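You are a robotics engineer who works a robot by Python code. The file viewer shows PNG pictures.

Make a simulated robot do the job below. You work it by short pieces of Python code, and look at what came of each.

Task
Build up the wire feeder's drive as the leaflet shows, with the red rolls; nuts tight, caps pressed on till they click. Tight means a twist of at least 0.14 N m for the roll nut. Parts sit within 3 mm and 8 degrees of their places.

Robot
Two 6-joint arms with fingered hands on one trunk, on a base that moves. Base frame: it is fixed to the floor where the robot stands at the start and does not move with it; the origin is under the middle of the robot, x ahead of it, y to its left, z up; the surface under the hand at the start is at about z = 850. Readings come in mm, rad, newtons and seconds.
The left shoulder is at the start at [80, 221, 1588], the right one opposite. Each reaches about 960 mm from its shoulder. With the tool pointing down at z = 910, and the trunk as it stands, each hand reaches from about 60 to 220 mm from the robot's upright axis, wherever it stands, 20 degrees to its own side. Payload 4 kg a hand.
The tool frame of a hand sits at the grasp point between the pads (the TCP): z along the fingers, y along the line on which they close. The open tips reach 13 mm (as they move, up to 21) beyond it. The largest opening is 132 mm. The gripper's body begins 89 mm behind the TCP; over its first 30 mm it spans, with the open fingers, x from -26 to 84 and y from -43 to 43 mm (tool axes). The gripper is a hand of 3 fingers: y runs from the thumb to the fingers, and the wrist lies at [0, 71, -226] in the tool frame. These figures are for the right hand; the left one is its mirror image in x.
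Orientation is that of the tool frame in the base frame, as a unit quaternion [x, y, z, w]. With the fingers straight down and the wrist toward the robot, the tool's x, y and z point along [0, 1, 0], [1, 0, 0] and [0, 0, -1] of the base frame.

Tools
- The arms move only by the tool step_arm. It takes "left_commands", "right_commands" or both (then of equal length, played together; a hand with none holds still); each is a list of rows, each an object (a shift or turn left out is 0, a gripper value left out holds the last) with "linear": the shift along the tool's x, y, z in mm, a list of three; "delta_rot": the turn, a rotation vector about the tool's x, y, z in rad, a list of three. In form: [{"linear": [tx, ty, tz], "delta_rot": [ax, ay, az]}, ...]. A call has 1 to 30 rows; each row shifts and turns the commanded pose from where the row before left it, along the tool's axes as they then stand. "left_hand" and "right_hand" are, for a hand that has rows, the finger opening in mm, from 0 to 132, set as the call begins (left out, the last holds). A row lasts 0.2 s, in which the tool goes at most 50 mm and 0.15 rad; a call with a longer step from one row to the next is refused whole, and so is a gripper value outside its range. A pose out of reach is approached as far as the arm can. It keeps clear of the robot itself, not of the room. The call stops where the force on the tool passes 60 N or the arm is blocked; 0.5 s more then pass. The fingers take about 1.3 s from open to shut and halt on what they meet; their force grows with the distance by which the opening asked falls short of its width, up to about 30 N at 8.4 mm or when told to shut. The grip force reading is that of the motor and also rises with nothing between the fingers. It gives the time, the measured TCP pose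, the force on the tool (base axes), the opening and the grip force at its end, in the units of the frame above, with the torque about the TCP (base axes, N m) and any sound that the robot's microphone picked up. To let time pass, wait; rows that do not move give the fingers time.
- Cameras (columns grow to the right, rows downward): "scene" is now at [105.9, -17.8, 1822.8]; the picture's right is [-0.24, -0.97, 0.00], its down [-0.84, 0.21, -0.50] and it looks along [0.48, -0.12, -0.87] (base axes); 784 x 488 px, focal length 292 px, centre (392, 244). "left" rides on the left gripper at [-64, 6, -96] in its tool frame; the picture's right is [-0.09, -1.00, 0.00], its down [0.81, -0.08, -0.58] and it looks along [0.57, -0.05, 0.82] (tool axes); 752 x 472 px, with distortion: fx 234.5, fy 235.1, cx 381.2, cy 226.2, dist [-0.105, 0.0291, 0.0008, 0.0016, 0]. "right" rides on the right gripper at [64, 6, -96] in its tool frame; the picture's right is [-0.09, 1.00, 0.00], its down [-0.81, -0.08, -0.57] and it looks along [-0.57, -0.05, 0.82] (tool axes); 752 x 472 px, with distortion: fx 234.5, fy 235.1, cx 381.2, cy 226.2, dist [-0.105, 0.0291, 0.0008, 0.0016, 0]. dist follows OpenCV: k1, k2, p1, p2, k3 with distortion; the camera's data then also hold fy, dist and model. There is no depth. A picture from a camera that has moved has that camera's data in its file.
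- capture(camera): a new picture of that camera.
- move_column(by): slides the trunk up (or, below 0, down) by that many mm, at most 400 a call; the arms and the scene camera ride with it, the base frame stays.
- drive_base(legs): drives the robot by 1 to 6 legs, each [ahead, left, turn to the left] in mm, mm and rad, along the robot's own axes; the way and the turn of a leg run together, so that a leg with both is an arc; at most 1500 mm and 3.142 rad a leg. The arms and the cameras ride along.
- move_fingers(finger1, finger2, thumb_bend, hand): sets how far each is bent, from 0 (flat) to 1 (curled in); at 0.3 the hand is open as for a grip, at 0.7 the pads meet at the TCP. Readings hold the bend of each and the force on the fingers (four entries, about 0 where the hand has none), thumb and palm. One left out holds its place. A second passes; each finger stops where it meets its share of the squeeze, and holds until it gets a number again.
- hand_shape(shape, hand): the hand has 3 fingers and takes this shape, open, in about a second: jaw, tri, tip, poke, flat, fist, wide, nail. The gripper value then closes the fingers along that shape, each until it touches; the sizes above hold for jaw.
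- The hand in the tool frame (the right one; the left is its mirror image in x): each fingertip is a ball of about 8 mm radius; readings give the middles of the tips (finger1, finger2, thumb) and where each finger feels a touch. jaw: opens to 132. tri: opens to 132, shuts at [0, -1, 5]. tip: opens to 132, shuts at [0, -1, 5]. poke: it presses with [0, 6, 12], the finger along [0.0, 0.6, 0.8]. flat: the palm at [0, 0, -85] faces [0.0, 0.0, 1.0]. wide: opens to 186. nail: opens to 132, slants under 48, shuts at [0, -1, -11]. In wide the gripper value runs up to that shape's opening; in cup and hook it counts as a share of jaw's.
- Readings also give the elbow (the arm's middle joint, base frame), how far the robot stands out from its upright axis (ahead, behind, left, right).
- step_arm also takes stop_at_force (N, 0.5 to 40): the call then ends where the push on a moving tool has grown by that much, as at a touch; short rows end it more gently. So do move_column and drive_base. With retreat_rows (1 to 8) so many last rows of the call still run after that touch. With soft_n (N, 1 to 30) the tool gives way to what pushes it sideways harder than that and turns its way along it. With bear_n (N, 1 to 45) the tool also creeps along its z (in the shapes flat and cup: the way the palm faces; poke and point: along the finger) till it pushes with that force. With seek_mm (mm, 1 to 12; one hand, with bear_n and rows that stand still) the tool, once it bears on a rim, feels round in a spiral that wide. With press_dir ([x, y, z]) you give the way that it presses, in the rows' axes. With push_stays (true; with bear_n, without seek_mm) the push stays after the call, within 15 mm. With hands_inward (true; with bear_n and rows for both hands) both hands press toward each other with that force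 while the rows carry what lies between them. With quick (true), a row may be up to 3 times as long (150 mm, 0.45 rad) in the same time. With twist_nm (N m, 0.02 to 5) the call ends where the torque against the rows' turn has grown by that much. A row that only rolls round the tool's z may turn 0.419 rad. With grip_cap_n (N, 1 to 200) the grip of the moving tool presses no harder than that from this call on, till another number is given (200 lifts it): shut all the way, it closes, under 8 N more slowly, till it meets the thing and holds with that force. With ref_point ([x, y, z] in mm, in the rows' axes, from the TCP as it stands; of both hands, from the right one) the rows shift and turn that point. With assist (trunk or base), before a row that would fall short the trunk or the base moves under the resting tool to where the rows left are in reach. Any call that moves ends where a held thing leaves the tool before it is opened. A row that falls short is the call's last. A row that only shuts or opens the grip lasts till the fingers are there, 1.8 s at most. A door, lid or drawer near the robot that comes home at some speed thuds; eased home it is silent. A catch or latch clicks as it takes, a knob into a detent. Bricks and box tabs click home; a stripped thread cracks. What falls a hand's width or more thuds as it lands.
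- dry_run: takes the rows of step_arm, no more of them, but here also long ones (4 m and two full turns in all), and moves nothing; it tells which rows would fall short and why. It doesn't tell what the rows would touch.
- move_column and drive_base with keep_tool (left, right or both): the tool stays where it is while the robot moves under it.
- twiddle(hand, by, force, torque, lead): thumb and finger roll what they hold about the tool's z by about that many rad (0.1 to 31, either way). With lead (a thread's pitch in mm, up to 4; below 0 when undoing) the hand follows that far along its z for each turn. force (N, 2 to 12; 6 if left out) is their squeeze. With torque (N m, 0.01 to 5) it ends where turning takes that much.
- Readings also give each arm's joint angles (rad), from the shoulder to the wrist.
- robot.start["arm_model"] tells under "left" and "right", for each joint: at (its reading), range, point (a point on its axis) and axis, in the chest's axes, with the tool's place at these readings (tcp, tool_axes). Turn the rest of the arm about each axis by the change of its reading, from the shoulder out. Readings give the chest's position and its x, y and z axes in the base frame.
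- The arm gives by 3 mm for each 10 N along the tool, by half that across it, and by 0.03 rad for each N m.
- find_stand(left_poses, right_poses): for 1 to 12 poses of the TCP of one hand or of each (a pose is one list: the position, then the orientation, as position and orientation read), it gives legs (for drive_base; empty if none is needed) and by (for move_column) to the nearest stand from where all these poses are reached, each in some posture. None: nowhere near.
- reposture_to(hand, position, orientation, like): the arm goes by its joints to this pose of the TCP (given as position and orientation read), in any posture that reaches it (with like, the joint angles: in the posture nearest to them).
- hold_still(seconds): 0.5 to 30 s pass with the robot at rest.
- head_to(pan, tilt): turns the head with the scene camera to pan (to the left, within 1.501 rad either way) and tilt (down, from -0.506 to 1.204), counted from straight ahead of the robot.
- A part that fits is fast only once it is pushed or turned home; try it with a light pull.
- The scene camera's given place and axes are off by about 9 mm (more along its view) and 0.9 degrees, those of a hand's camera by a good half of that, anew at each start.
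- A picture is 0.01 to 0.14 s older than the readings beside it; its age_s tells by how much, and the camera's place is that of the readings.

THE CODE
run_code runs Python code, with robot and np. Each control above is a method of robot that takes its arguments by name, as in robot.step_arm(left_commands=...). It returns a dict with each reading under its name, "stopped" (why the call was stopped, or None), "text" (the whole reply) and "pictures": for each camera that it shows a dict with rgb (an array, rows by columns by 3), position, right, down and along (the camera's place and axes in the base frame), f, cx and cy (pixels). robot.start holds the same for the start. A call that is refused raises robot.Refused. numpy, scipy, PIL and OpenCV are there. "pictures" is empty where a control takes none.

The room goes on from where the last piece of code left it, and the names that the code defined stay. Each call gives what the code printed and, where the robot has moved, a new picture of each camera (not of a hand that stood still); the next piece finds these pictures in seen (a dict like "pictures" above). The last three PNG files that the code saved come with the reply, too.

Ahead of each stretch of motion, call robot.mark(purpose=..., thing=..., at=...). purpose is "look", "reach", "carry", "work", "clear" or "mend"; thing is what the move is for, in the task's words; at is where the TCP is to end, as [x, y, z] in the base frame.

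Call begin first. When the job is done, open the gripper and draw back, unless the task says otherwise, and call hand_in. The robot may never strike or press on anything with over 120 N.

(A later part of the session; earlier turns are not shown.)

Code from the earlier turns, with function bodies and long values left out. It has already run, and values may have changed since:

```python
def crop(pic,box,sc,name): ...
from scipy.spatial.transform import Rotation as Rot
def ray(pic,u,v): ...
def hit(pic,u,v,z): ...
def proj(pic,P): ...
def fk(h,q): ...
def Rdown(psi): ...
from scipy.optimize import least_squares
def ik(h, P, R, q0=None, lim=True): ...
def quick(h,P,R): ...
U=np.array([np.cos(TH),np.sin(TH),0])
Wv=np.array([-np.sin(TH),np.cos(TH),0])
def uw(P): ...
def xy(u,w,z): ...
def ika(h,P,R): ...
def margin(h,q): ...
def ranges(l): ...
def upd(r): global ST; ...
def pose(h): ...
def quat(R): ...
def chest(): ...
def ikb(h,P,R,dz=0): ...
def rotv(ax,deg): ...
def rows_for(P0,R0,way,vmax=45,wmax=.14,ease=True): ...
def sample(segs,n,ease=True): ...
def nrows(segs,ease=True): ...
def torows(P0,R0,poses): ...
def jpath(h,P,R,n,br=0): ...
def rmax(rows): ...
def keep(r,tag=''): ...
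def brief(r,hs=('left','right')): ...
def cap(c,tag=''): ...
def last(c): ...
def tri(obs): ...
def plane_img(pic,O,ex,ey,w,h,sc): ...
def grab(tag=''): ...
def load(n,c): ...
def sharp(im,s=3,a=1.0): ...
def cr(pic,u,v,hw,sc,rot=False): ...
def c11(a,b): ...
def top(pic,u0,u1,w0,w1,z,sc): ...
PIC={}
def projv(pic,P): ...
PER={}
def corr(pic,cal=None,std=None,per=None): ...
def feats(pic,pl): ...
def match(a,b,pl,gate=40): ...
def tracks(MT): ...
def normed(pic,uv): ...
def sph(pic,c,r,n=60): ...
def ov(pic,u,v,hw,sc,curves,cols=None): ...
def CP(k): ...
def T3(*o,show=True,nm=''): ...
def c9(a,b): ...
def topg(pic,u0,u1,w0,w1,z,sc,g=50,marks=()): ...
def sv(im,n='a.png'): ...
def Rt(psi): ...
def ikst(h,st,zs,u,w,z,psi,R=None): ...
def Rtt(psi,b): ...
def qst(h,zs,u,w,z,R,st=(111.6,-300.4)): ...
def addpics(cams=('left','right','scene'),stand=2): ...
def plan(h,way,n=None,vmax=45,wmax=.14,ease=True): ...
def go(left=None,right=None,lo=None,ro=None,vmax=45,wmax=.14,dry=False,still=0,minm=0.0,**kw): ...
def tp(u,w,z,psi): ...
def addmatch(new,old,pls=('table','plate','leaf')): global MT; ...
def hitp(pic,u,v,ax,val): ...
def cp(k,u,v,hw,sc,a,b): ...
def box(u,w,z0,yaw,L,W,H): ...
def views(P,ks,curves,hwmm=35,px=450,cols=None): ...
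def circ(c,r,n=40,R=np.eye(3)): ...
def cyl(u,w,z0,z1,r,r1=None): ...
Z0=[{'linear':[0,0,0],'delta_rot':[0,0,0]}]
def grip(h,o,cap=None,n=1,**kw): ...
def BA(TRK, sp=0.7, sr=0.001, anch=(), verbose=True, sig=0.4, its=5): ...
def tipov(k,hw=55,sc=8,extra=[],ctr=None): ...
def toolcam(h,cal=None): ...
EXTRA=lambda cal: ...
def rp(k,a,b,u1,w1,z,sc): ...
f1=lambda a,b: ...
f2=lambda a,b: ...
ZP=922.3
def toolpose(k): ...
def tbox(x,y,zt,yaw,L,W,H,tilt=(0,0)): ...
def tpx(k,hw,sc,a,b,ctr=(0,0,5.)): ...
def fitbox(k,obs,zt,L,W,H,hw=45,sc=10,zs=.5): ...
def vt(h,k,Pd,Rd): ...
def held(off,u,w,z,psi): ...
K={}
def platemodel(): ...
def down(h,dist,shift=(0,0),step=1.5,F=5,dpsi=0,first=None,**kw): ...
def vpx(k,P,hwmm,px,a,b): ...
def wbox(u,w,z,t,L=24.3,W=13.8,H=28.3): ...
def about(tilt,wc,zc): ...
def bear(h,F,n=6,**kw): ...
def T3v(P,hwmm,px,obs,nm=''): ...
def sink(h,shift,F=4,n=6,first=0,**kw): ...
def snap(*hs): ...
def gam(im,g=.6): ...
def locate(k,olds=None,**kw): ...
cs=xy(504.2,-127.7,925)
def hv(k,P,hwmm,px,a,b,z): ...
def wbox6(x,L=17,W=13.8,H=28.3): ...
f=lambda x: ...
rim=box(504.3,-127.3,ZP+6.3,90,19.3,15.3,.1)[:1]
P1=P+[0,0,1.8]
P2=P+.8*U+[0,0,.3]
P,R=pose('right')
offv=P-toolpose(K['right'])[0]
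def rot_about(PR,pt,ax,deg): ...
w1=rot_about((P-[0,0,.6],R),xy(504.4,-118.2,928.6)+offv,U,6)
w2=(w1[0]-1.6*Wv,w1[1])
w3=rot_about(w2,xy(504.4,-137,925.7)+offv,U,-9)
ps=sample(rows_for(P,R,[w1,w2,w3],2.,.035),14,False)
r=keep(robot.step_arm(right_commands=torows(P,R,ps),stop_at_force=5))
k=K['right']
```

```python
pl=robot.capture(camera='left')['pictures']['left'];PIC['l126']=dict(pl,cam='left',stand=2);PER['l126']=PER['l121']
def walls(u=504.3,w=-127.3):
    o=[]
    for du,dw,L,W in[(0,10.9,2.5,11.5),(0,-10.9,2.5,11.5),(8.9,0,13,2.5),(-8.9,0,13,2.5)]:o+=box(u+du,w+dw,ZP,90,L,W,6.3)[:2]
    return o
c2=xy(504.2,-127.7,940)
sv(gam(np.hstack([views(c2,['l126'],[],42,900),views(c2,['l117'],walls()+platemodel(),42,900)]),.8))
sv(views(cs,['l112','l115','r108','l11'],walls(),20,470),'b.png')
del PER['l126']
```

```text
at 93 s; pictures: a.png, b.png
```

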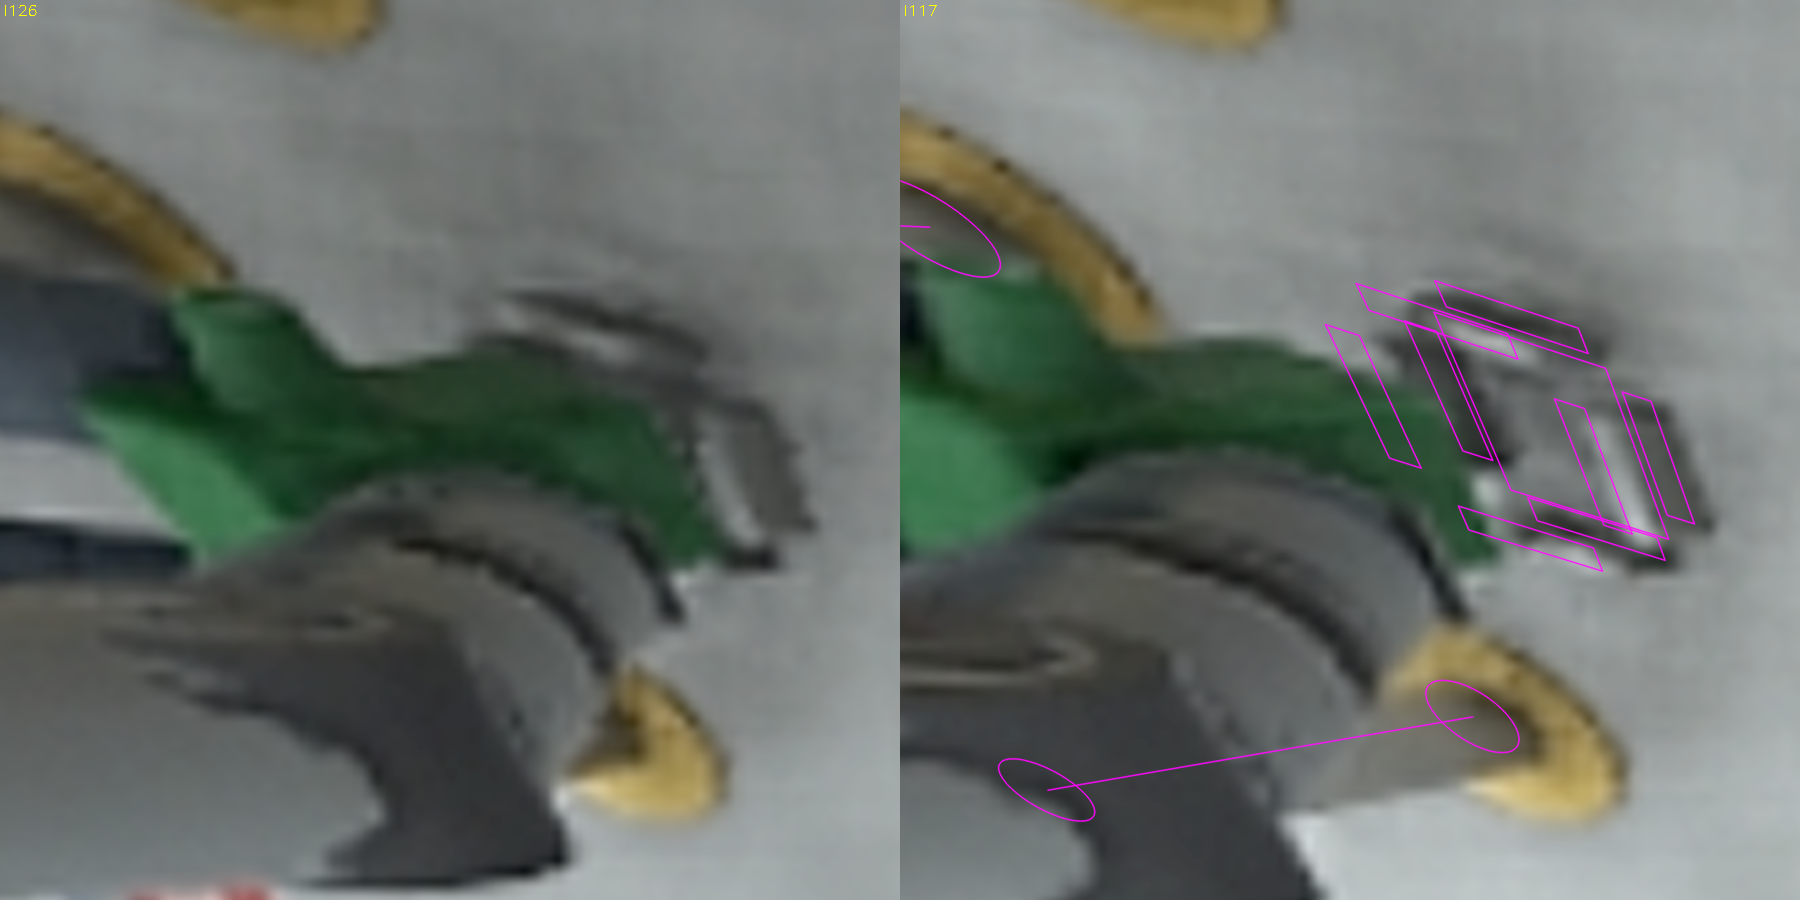

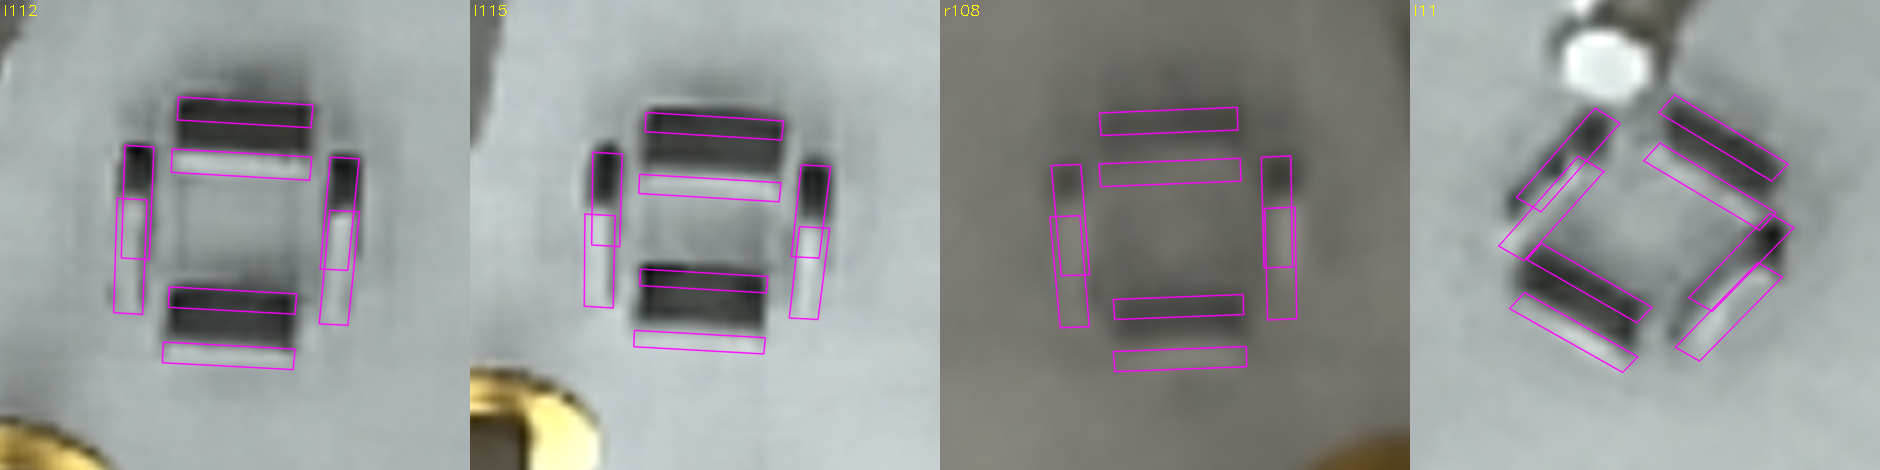

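```python
PER['l126']=PER['l121']
sv(gam(np.hstack([views(c2,['l126'],walls(),42,900),views(c2,['l126'],[],42,900)]),.8),'b.png')
def linefit(x,obs,L,W,H=28.3):
    B=wbox6(x,L,W,H);res=[]
    for kk,(t0,i0),(t1,i1),p_ in obs:
        a=np.array(B[t0][i0]);b=np.array(B[t1][i1]);q=projv(CP(kk),a+(b-a)*np.array([[.1],[.9]]));d=q[1]-q[0];n=np.array([-d[1],d[0]])/np.linalg.norm(d);res.append((p_-q[0])@n)
    return np.array(res)
Rr=lambda a,b:tpx('r126',45,10,a,b);Ll=lambda a,b:vpx('l126',c2,42,900,a-17,b-7)
obs=[('r126',(1,0),(1,1),Rr(345,733)),('r126',(1,0),(1,1),Rr(540,729)),('r126',(1,1),(1,2),Rr(303,450)),('r126',(1,1),(1,2),Rr(312,680)),('r126',(1,0),(1,3),Rr(603,430)),('r126',(1,0),(1,3),Rr(585,690)),
('r126',(1,2),(1,3),Rr(430,392)),('r126',(0,2),(0,3),Rr(330,234)),('r126',(0,2),(1,2),Rr(297,280)),
('l126',(0,0),(0,1),Ll(500,354)),('l126',(0,0),(0,1),Ll(630,403)),('l126',(0,1),(0,2),Ll(668,450)),('l126',(0,1),(0,2),Ll(714,545)),('l126',(0,0),(1,0),Ll(370,366)),('l126',(0,0),(1,0),Ll(460,351)),('l126',(1,0),(1,3),Ll(100,427)),('l126',(1,0),(1,3),Ll(190,547))]
r_=least_squares(lambda x:np.r_[linefit(x[:6],obs,x[6],x[7]),(x[6]-17.5)/1,(x[7]-14)/.5],[504.4,-128,927,0,0,0,17.5,14]);print(r_.x,r_.fun);B_=wbox6(r_.x[:6],*r_.x[6:]);print(np.array([uw(x) for x in B_[0][:4]]))
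del PER['l126']
```

```text
[ 505.33 -128.71  929.14    5.53   -5.56   -0.09   17.05   13.57] [-0.44 -0.62 -0.43  0.35  0.35 -0.03 -0.49  0.93 -0.69  0.5   0.6   0.34  0.55 -1.16 -0.36 -1.18 -0.86 -0.45 -0.86]
[[ 498.55 -120.18  929.3 ]
 [ 512.06 -120.27  930.61]
 [ 512.11 -137.24  928.97]
 [ 498.6  -137.15  927.66]]
at 93 s; pictures: b.png
```

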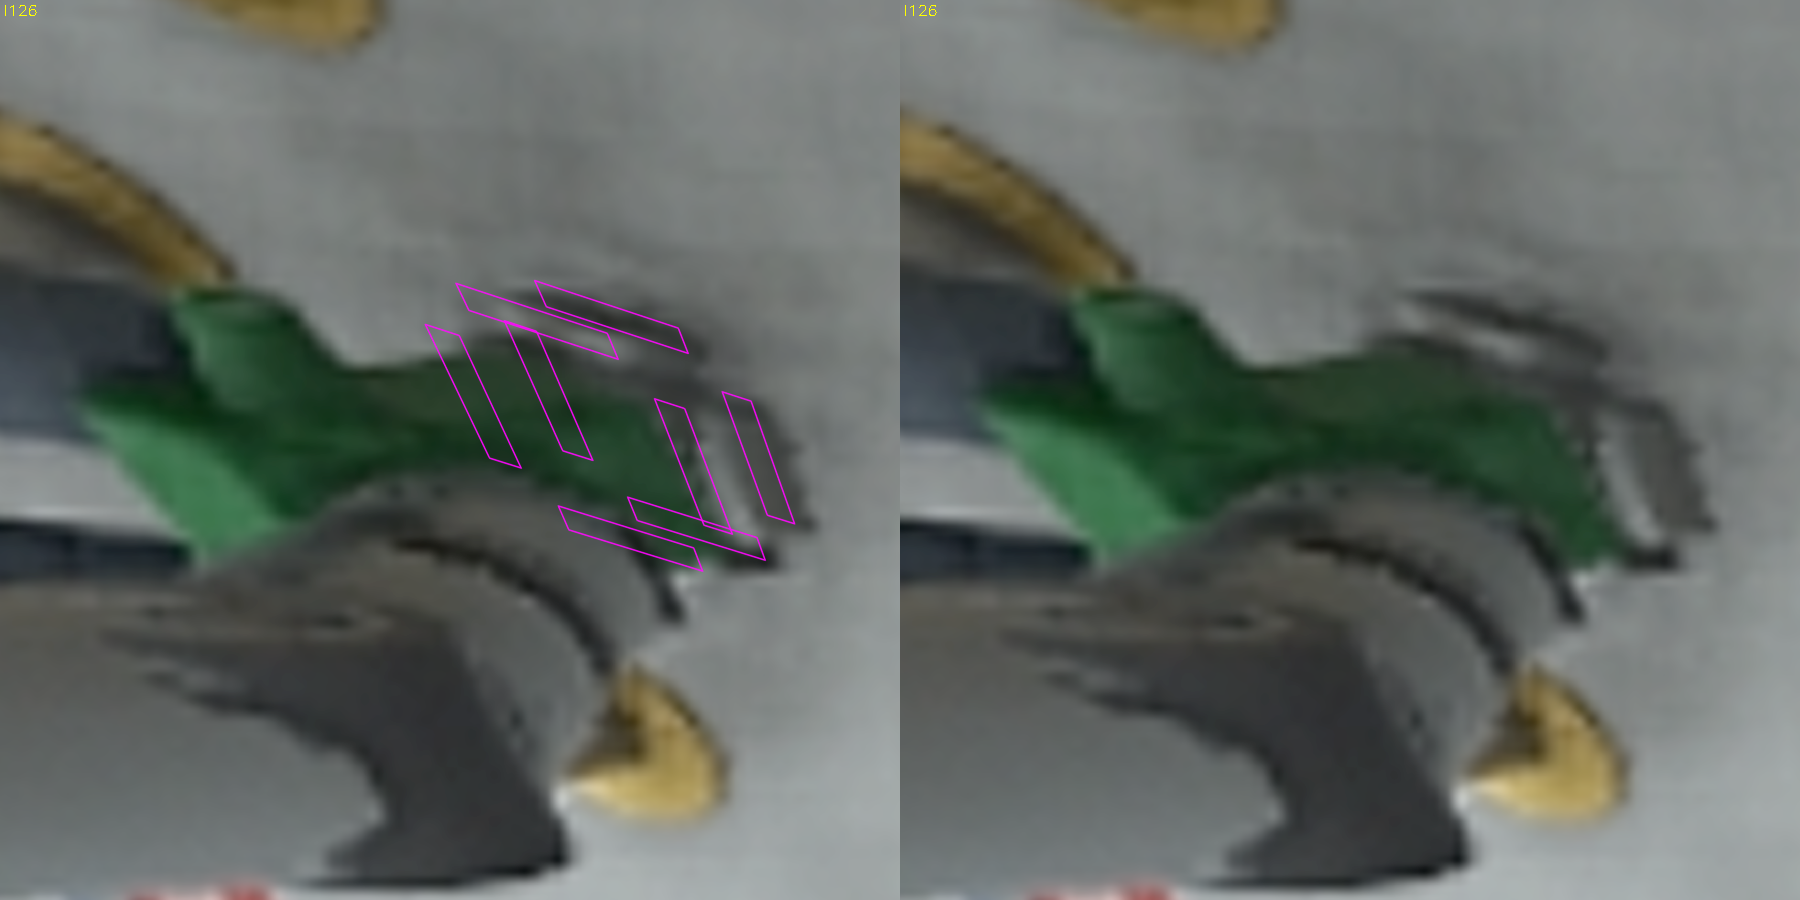

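```python
P,R=pose('right');P1=P+[0,0,3];P2=P1+3.4*Wv+.9*U
r=keep(robot.step_arm(right_commands=torows(P,R,[(P1,R),(P2,R),(P2,R)])));brief(r,('right',))
r=bear('right',1.5,n=7)
snap('right');k=K['right']
pl=robot.capture(camera='left')['pictures']['left'];PIC['lt']=dict(pl,cam='left',stand=2);PER['lt']=PER['l121']
sv(gam(np.hstack([tipov(k,45,10),views(cs,[k],rim,22,900)])));sv(gam(views(c2,['lt'],[],42,900),.8),'b.png');del PER['lt']
```

```text
stopped: None | t 94.4 | chest [76.8, -157.6, 1498.8]
right [519.6 -16.  955.5] uw [ 503.14 -130.72  955.5 ] psi -160.4 tilt 2.9 F [-0.3, 0.3, 0.1] T [0.02, 0.03, -0.04] open 10.4 grip 10.6
  > right joints allow a turn about the tool's z of: [1.222, -0.349]
stopped: None | t 96.0 | chest [76.7, -157.7, 1498.9]
right [519.5 -15.8 955. ] uw [ 503.09 -130.5   955.  ] psi -160.4 tilt 2.9 F [-0.3, -0.4, 2.1] T [-0.02, 0.0, -0.04] open 10.3 grip 10.7
  > right joints allow a turn about the tool's z of: [1.396, -0.349]
  sank 0.5 ff [4.7, 6.1, 0.0, 0.0, 9.5, 0.0]
r127 n 75 med 0.14 corr [ 0.53 -0.35 -0.13] sd [0.28 0.36 0.27] | tool [ 503.74 -128.77  954.09] psi 186.7 z-axis [-0.18 -2.76]
at 96 s; pictures: scene, right, a.png, b.png
```

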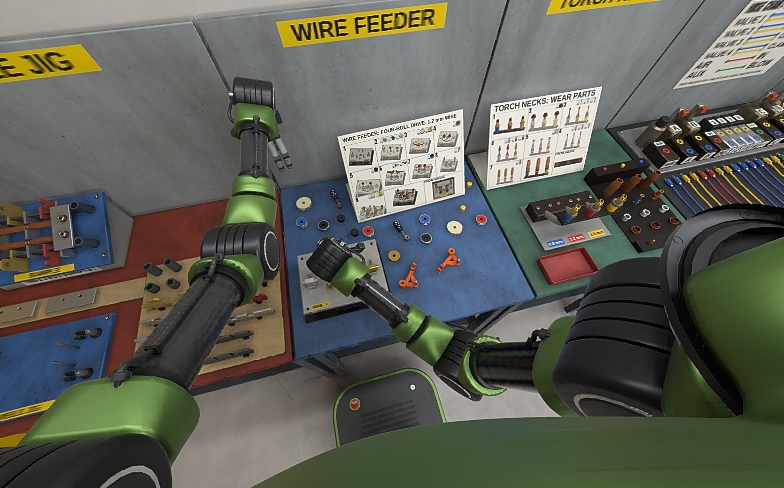

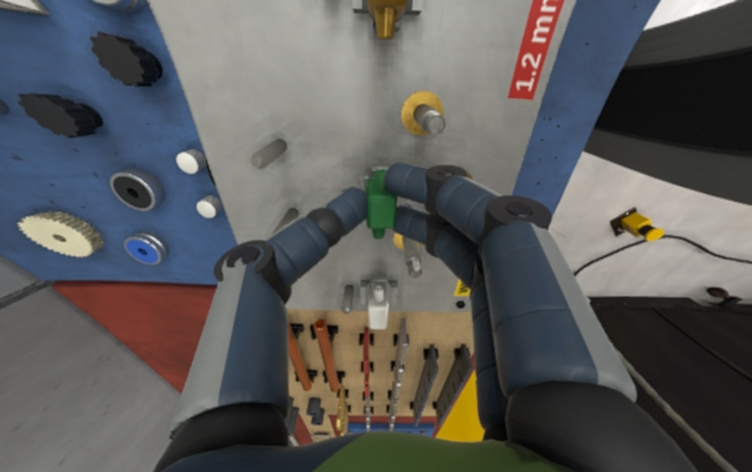

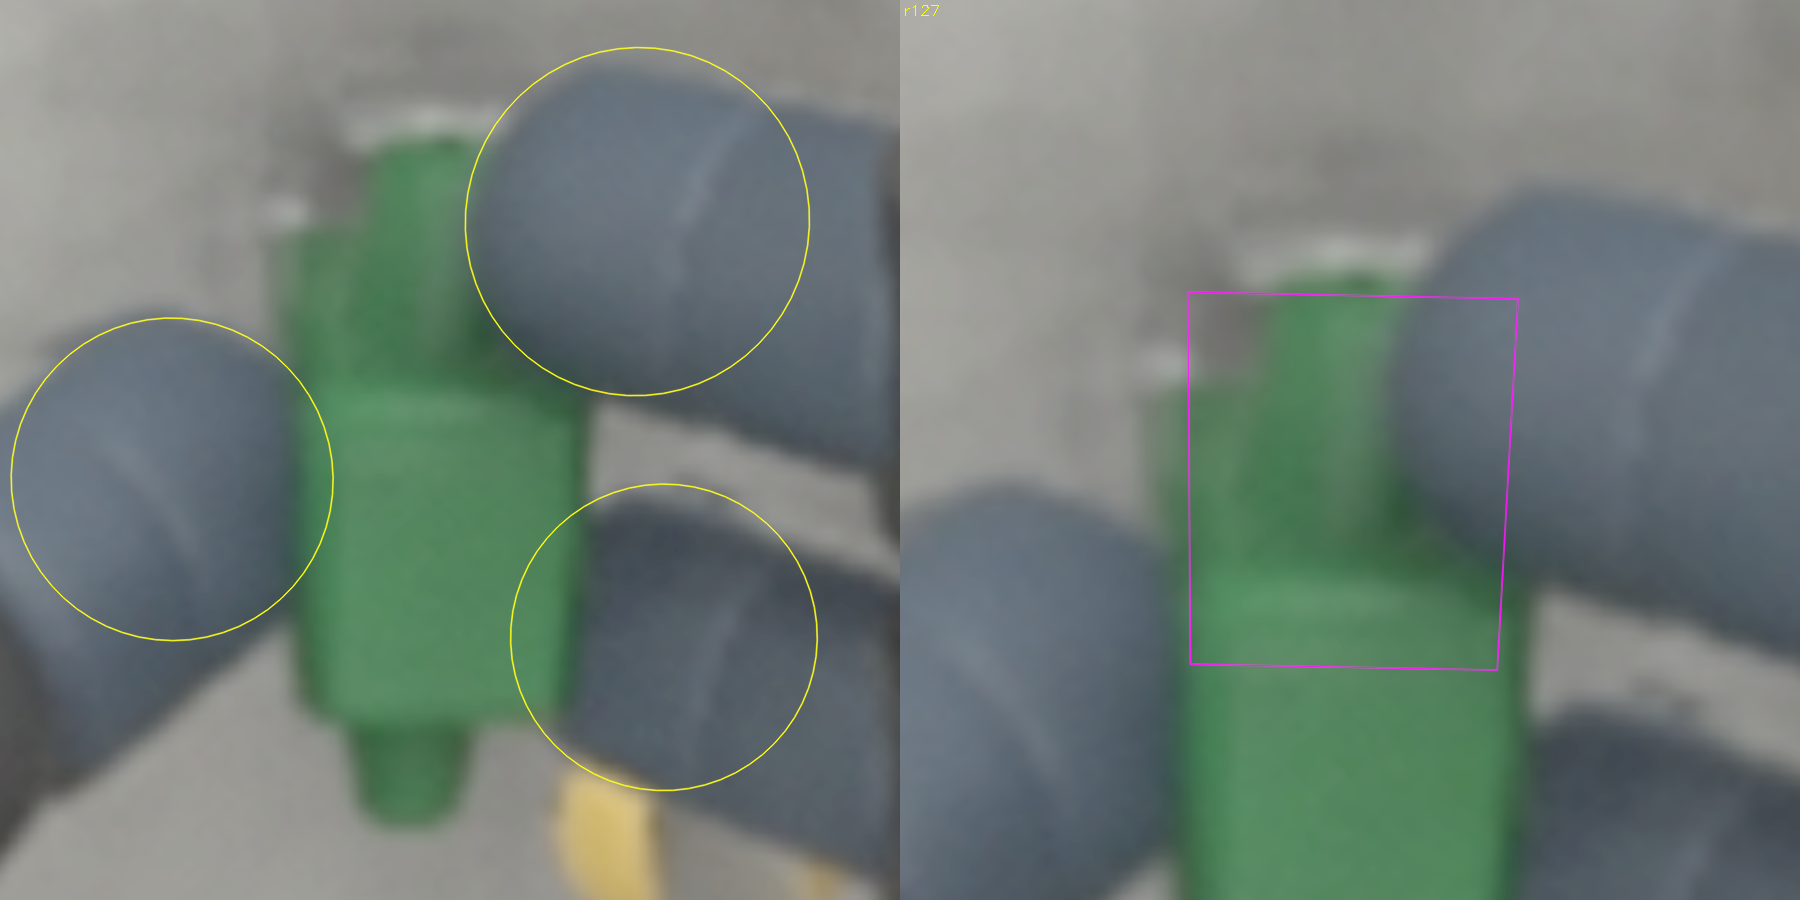

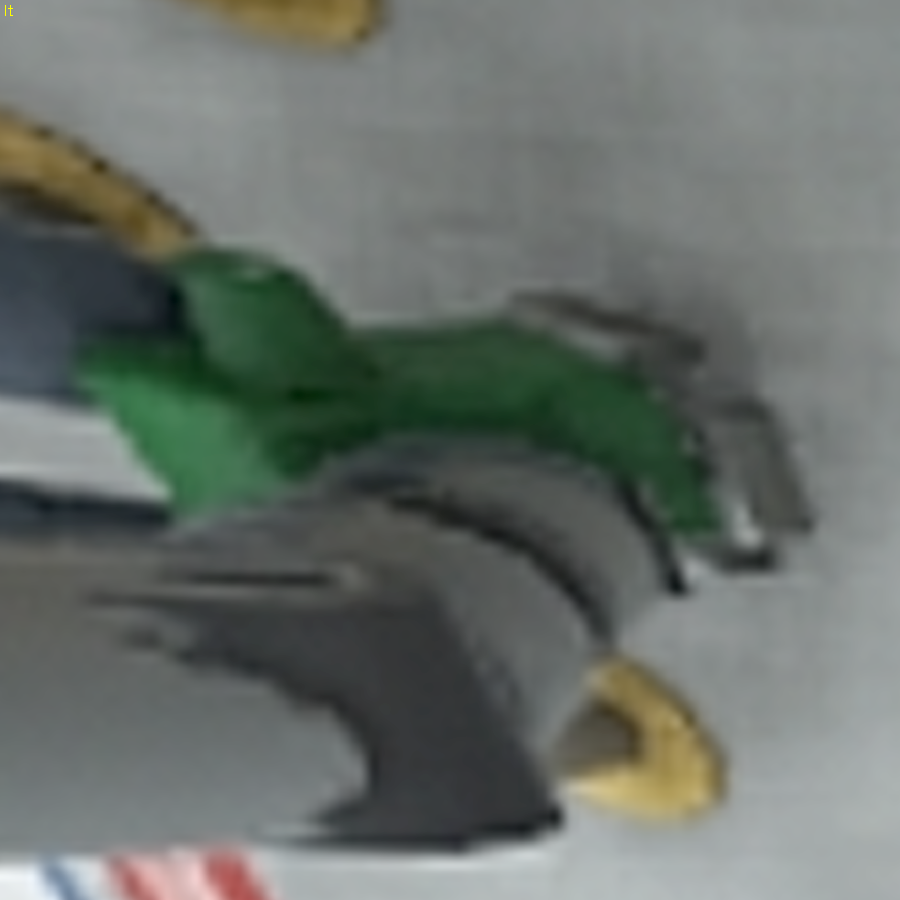

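```python
P,R=pose('right')
ps=[(P-2.5*U*min(1,i/6)-4.6*Wv*i/16,R) for i in range(1,17)]
r=keep(robot.step_arm(right_commands=torows(P,R,ps)+Z0*4,bear_n=1.5));brief(r,('right',))
snap('right');k=K['right']
pl=robot.capture(camera='left')['pictures']['left'];PIC['lt']=dict(pl,cam='left',stand=2);PER['lt']=PER['l121']
sv(gam(np.hstack([tipov(k,45,10),views(cs,[k],rim,22,900)])));sv(gam(views(c2,['lt'],[],42,900),.8),'b.png');del PER['lt']
```

```text
stopped: None | t 100.2 | chest [76.6, -157.5, 1498.8]
right [520.5 -19.2 953.1] uw [ 503.31 -134.04  953.1 ] psi -160.4 tilt 2.9 F [-0.9, 0.3, 1.4] T [0.02, -0.01, 0.01] open 10.4 grip 10.9
  > right joints allow a turn about the tool's z of: [1.222, -0.349]
r128 n 66 med 0.12 corr [-0.29  0.09 -0.19] sd [0.27 0.35 0.28] | tool [ 501.6  -133.19  953.57] psi 186.7 z-axis [-0.16 -2.72]
at 100 s; pictures: scene, right, a.png, b.png
```

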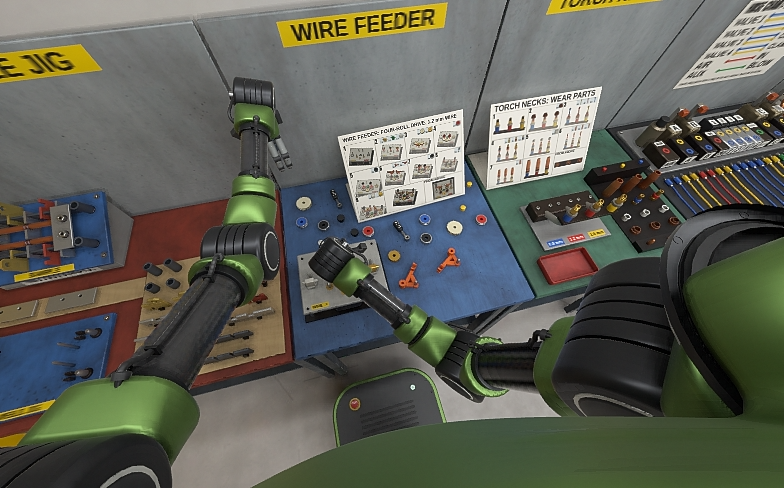

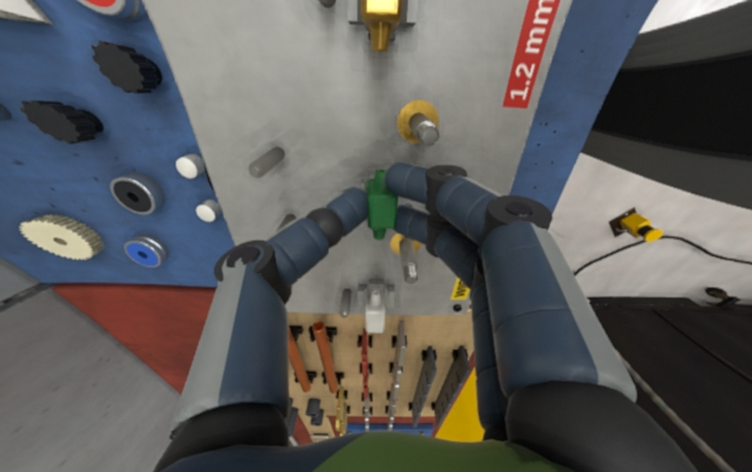

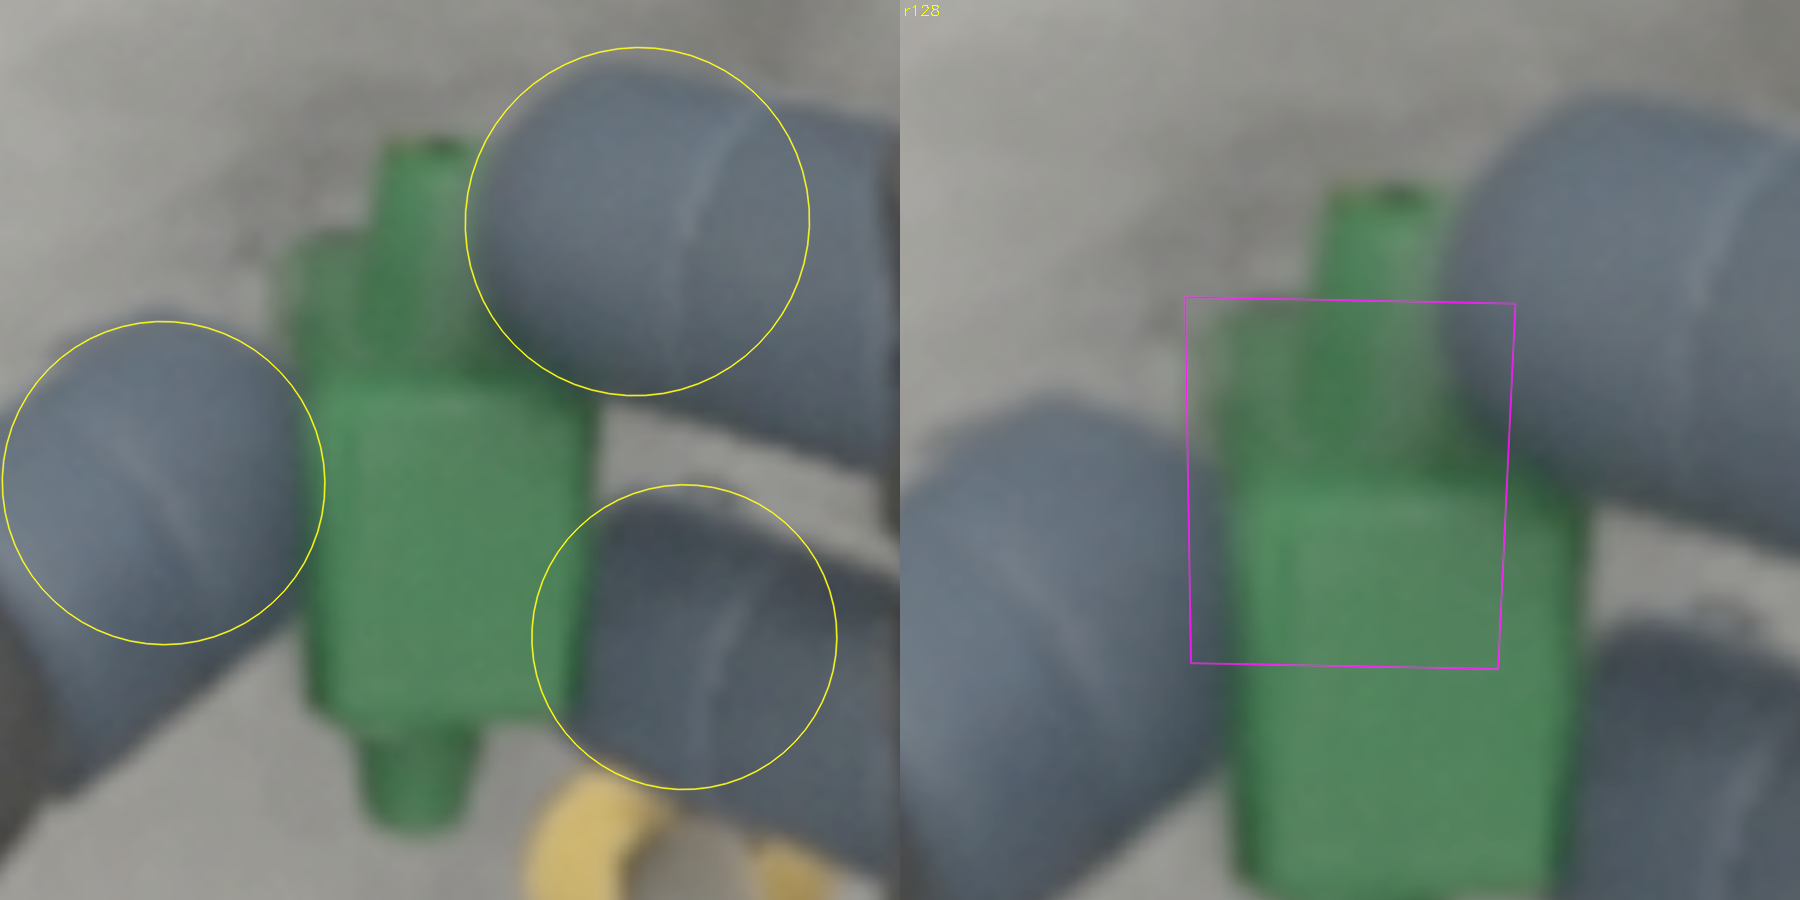

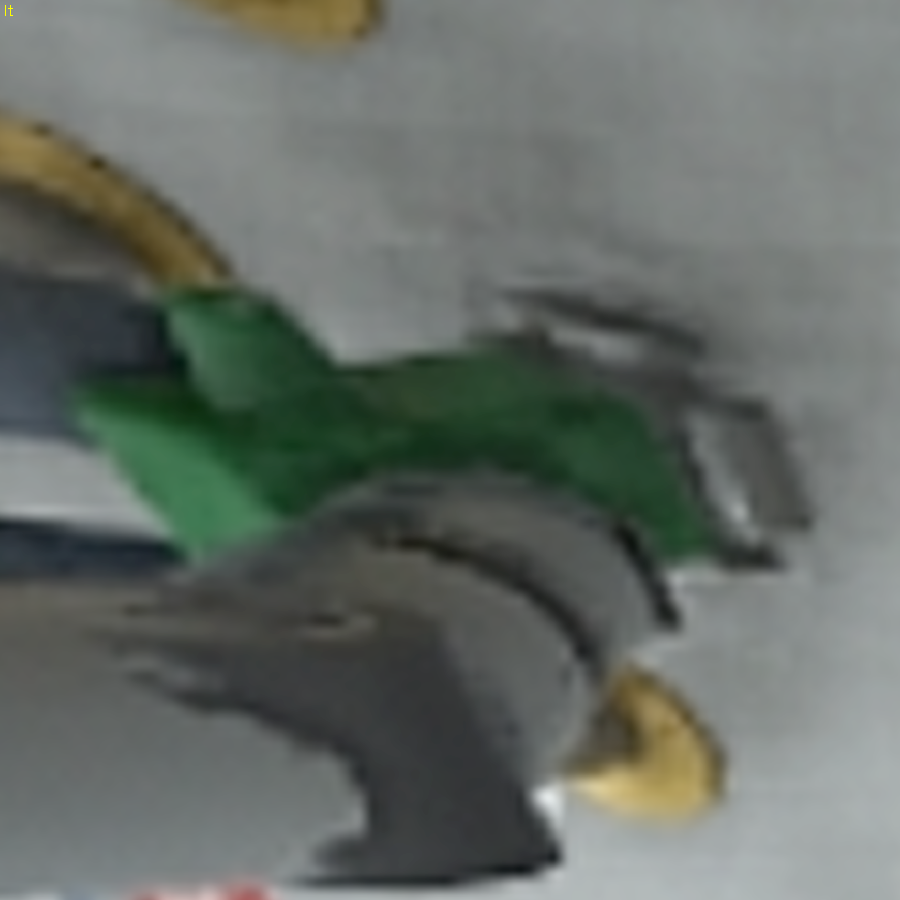

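```python
P,R=pose('right');offv=P-toolpose(K['right'])[0];ft=xy(504.2,-128,927.5)+offv
rv=np.radians(-6*U+6*Wv);ps=[]
for i in range(1,13):
    Q=Rot.from_rotvec(rv*i/12).as_matrix();ps.append((ft+Q@(P-ft)+(.5*U+.6*Wv)*i/12,Q@R))
r=keep(robot.step_arm(right_commands=torows(P,R,ps)+Z0*4,bear_n=2.5));brief(r,('right',));print(r['right_finger forces'],r.get('right_touch'))
snap('right');k=K['right']
pl=robot.capture(camera='left')['pictures']['left'];PIC['lt']=dict(pl,cam='left',stand=2);PER['lt']=PER['l121']
sv(gam(np.hstack([tipov(k,45,10),views(cs,[k],rim,22,900)])));sv(gam(views(c2,['lt'],[],42,900),.8),'b.png');del PER['lt']
```

```text
stopped: None | t 103.6 | chest [76.5, -157.5, 1498.9]
right [520.3 -16.7 954.3] uw [ 503.67 -131.56  954.3 ] psi -161.2 tilt 10.8 F [0.2, 0.4, 2.8] T [0.01, 0.03, 0.02] open 10.5 grip 15.0
  > right joints allow a turn about the tool's z of: [1.222, -0.349]
[6.6, 8.0, 0.1, 0.0, 12.5, 0.0] [[9.6, 4.9, 6.8], [-11.5, 5.5, 3.7], [-1.1, -7.3, 3.6]]
r129 n 139 med 0.11 corr [ 0.87 -0.98 -0.26] sd [0.19 0.21 0.18] | tool [ 505.1  -130.98  954.59] psi 186.1 z-axis [-5.8  -8.98]
at 104 s; pictures: scene, right, a.png, b.png
```

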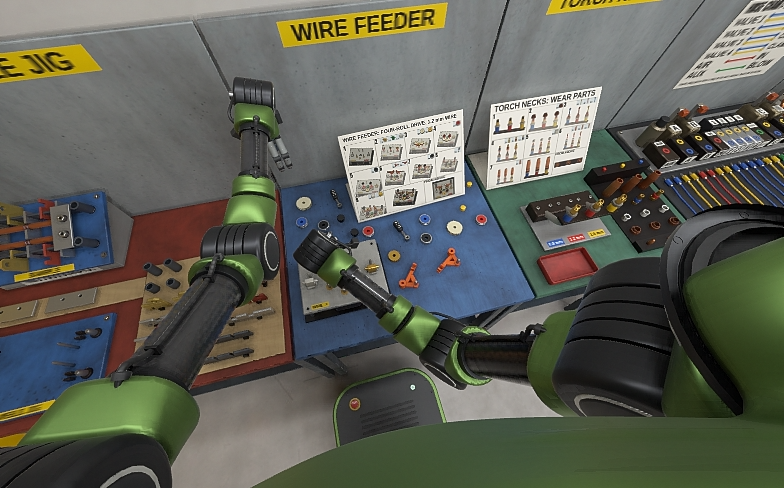

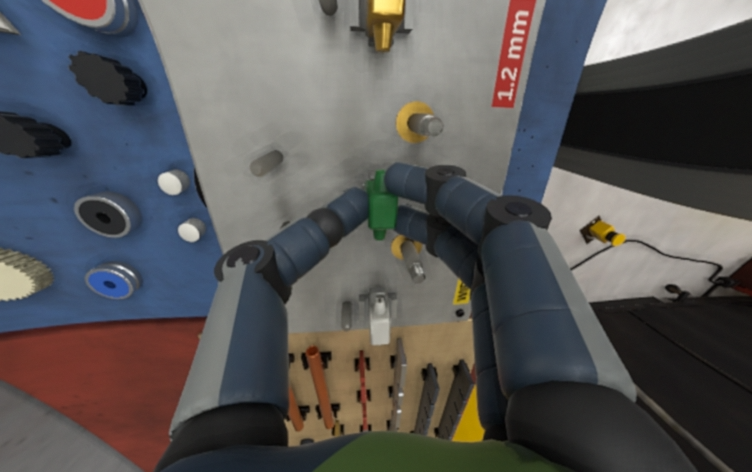

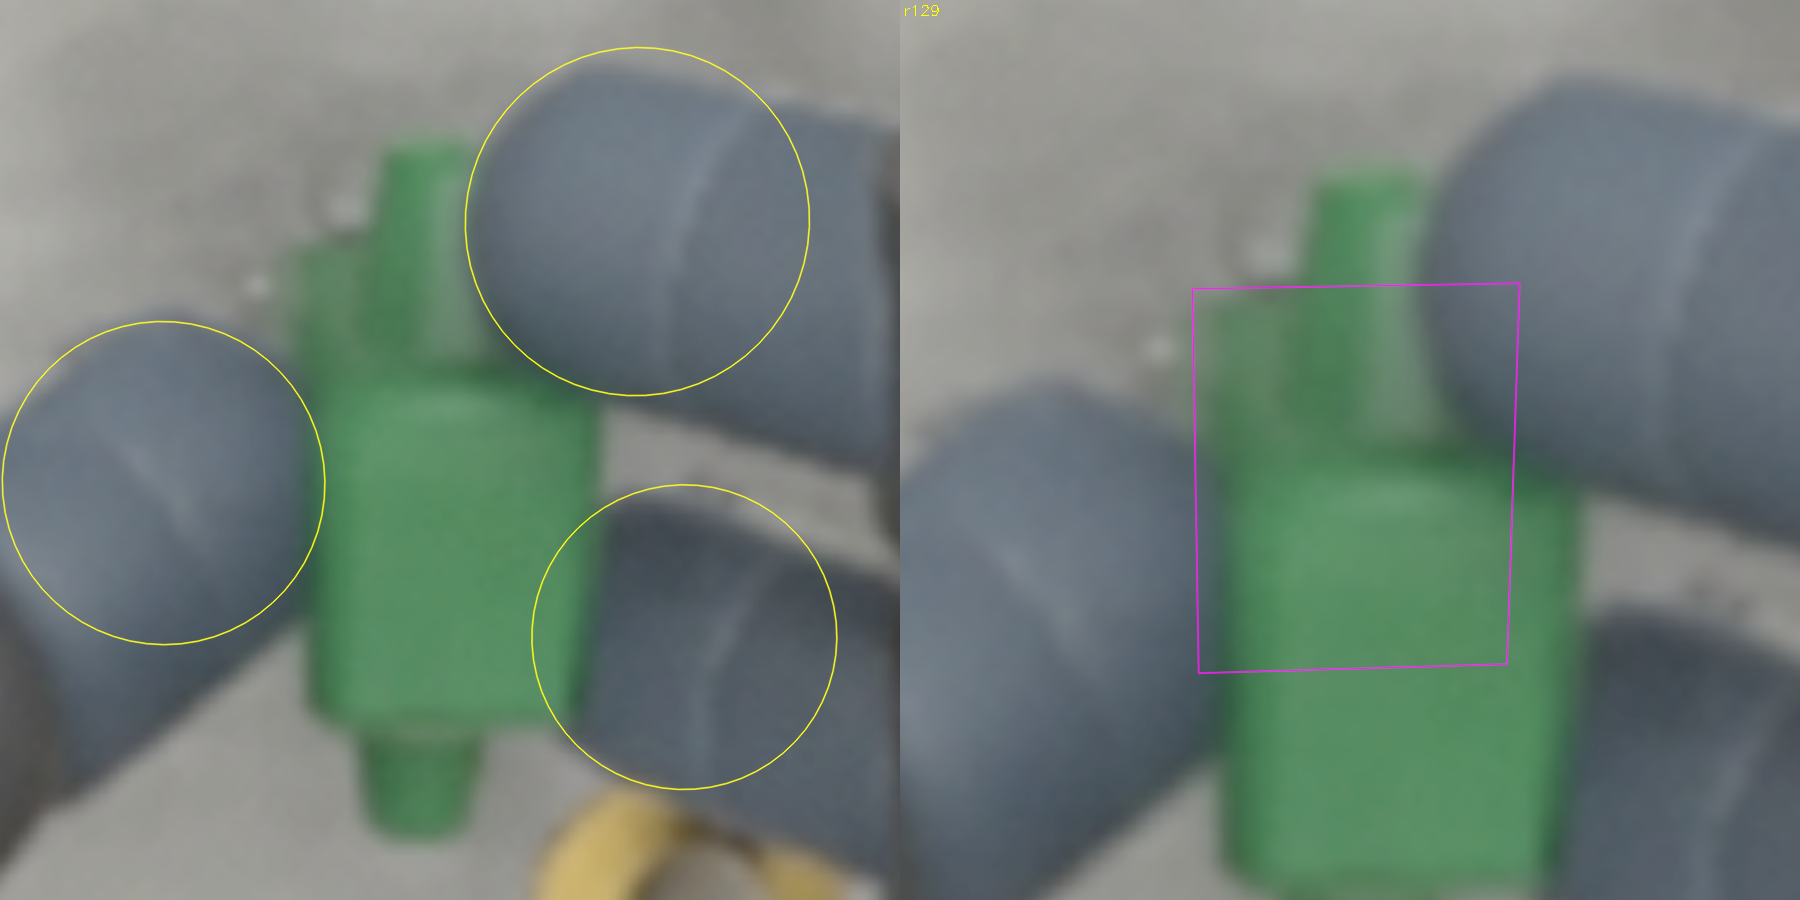

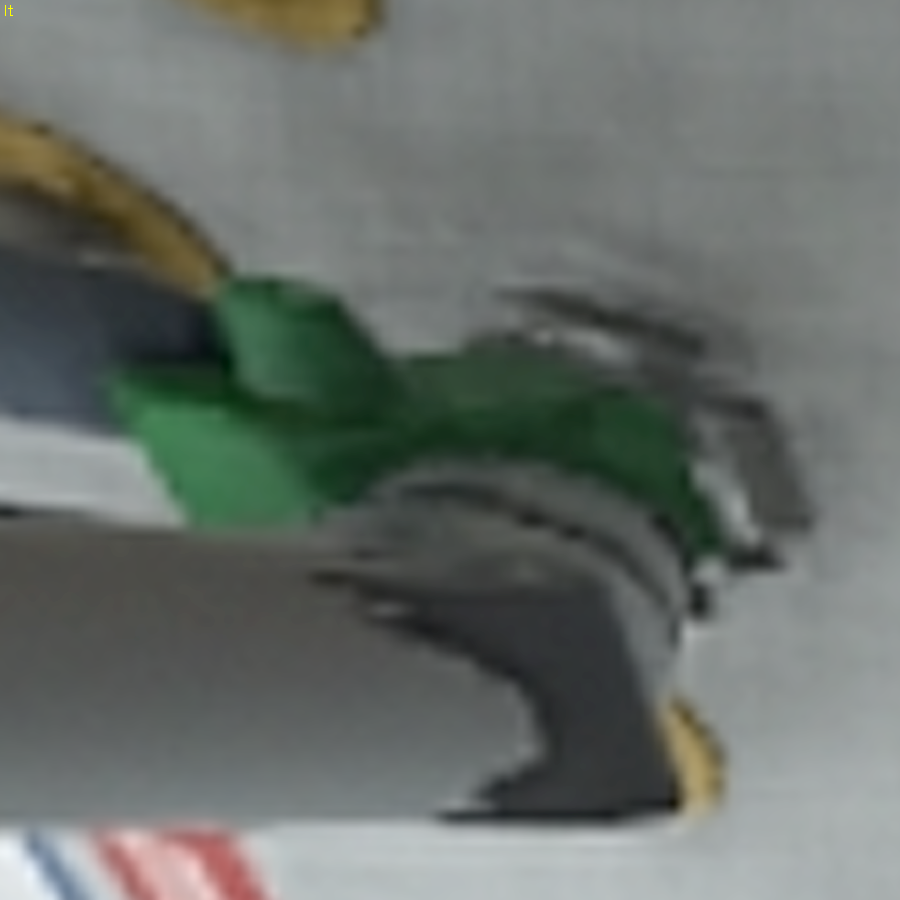

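```python
P,R=pose('right')
ps=[(P+2.2*Wv*i/11,R) for i in range(1,12)]
r=keep(robot.step_arm(right_commands=torows(P,R,ps)+Z0*3,bear_n=1.5,press_dir=(R.T@[0,0,-1.]).tolist()));brief(r,('right',));print(r['right_finger forces'],r.get('right_touch'))
snap('right');k=K['right']
pl=robot.capture(camera='left')['pictures']['left'];PIC['lt']=dict(pl,cam='left',stand=2);PER['lt']=PER['l121']
sv(gam(np.hstack([tipov(k,45,10),views(cs,[k],rim,22,900)])));sv(gam(views(c2,['lt'],[],42,900),.8),'b.png');del PER['lt']
```

```text
stopped: None | t 106.6 | chest [77.0, -157.5, 1498.8]
right [520.7 -14.6 954.5] uw [ 504.53 -129.6   954.5 ] psi -161.2 tilt 10.8 F [0.3, 0.5, 1.8] T [-0.03, -0.01, 0.02] open 9.8 grip 10.0
  > right joints allow a turn about the tool's z of: [1.222, -0.349]
[4.5, 6.0, 0.0, 0.1, 9.2, 0.0] [[9.4, 4.8, 6.8], [-11.0, 4.6, 3.3], [-0.9, -8.4, 4.2]]
r130 n 135 med 0.13 corr [-0.06 -0.49 -0.64] sd [0.19 0.21 0.16] | tool [ 505.04 -128.62  954.99] psi 186.0 z-axis [-5.78 -8.99]
at 107 s; pictures: scene, a.png, b.png
```

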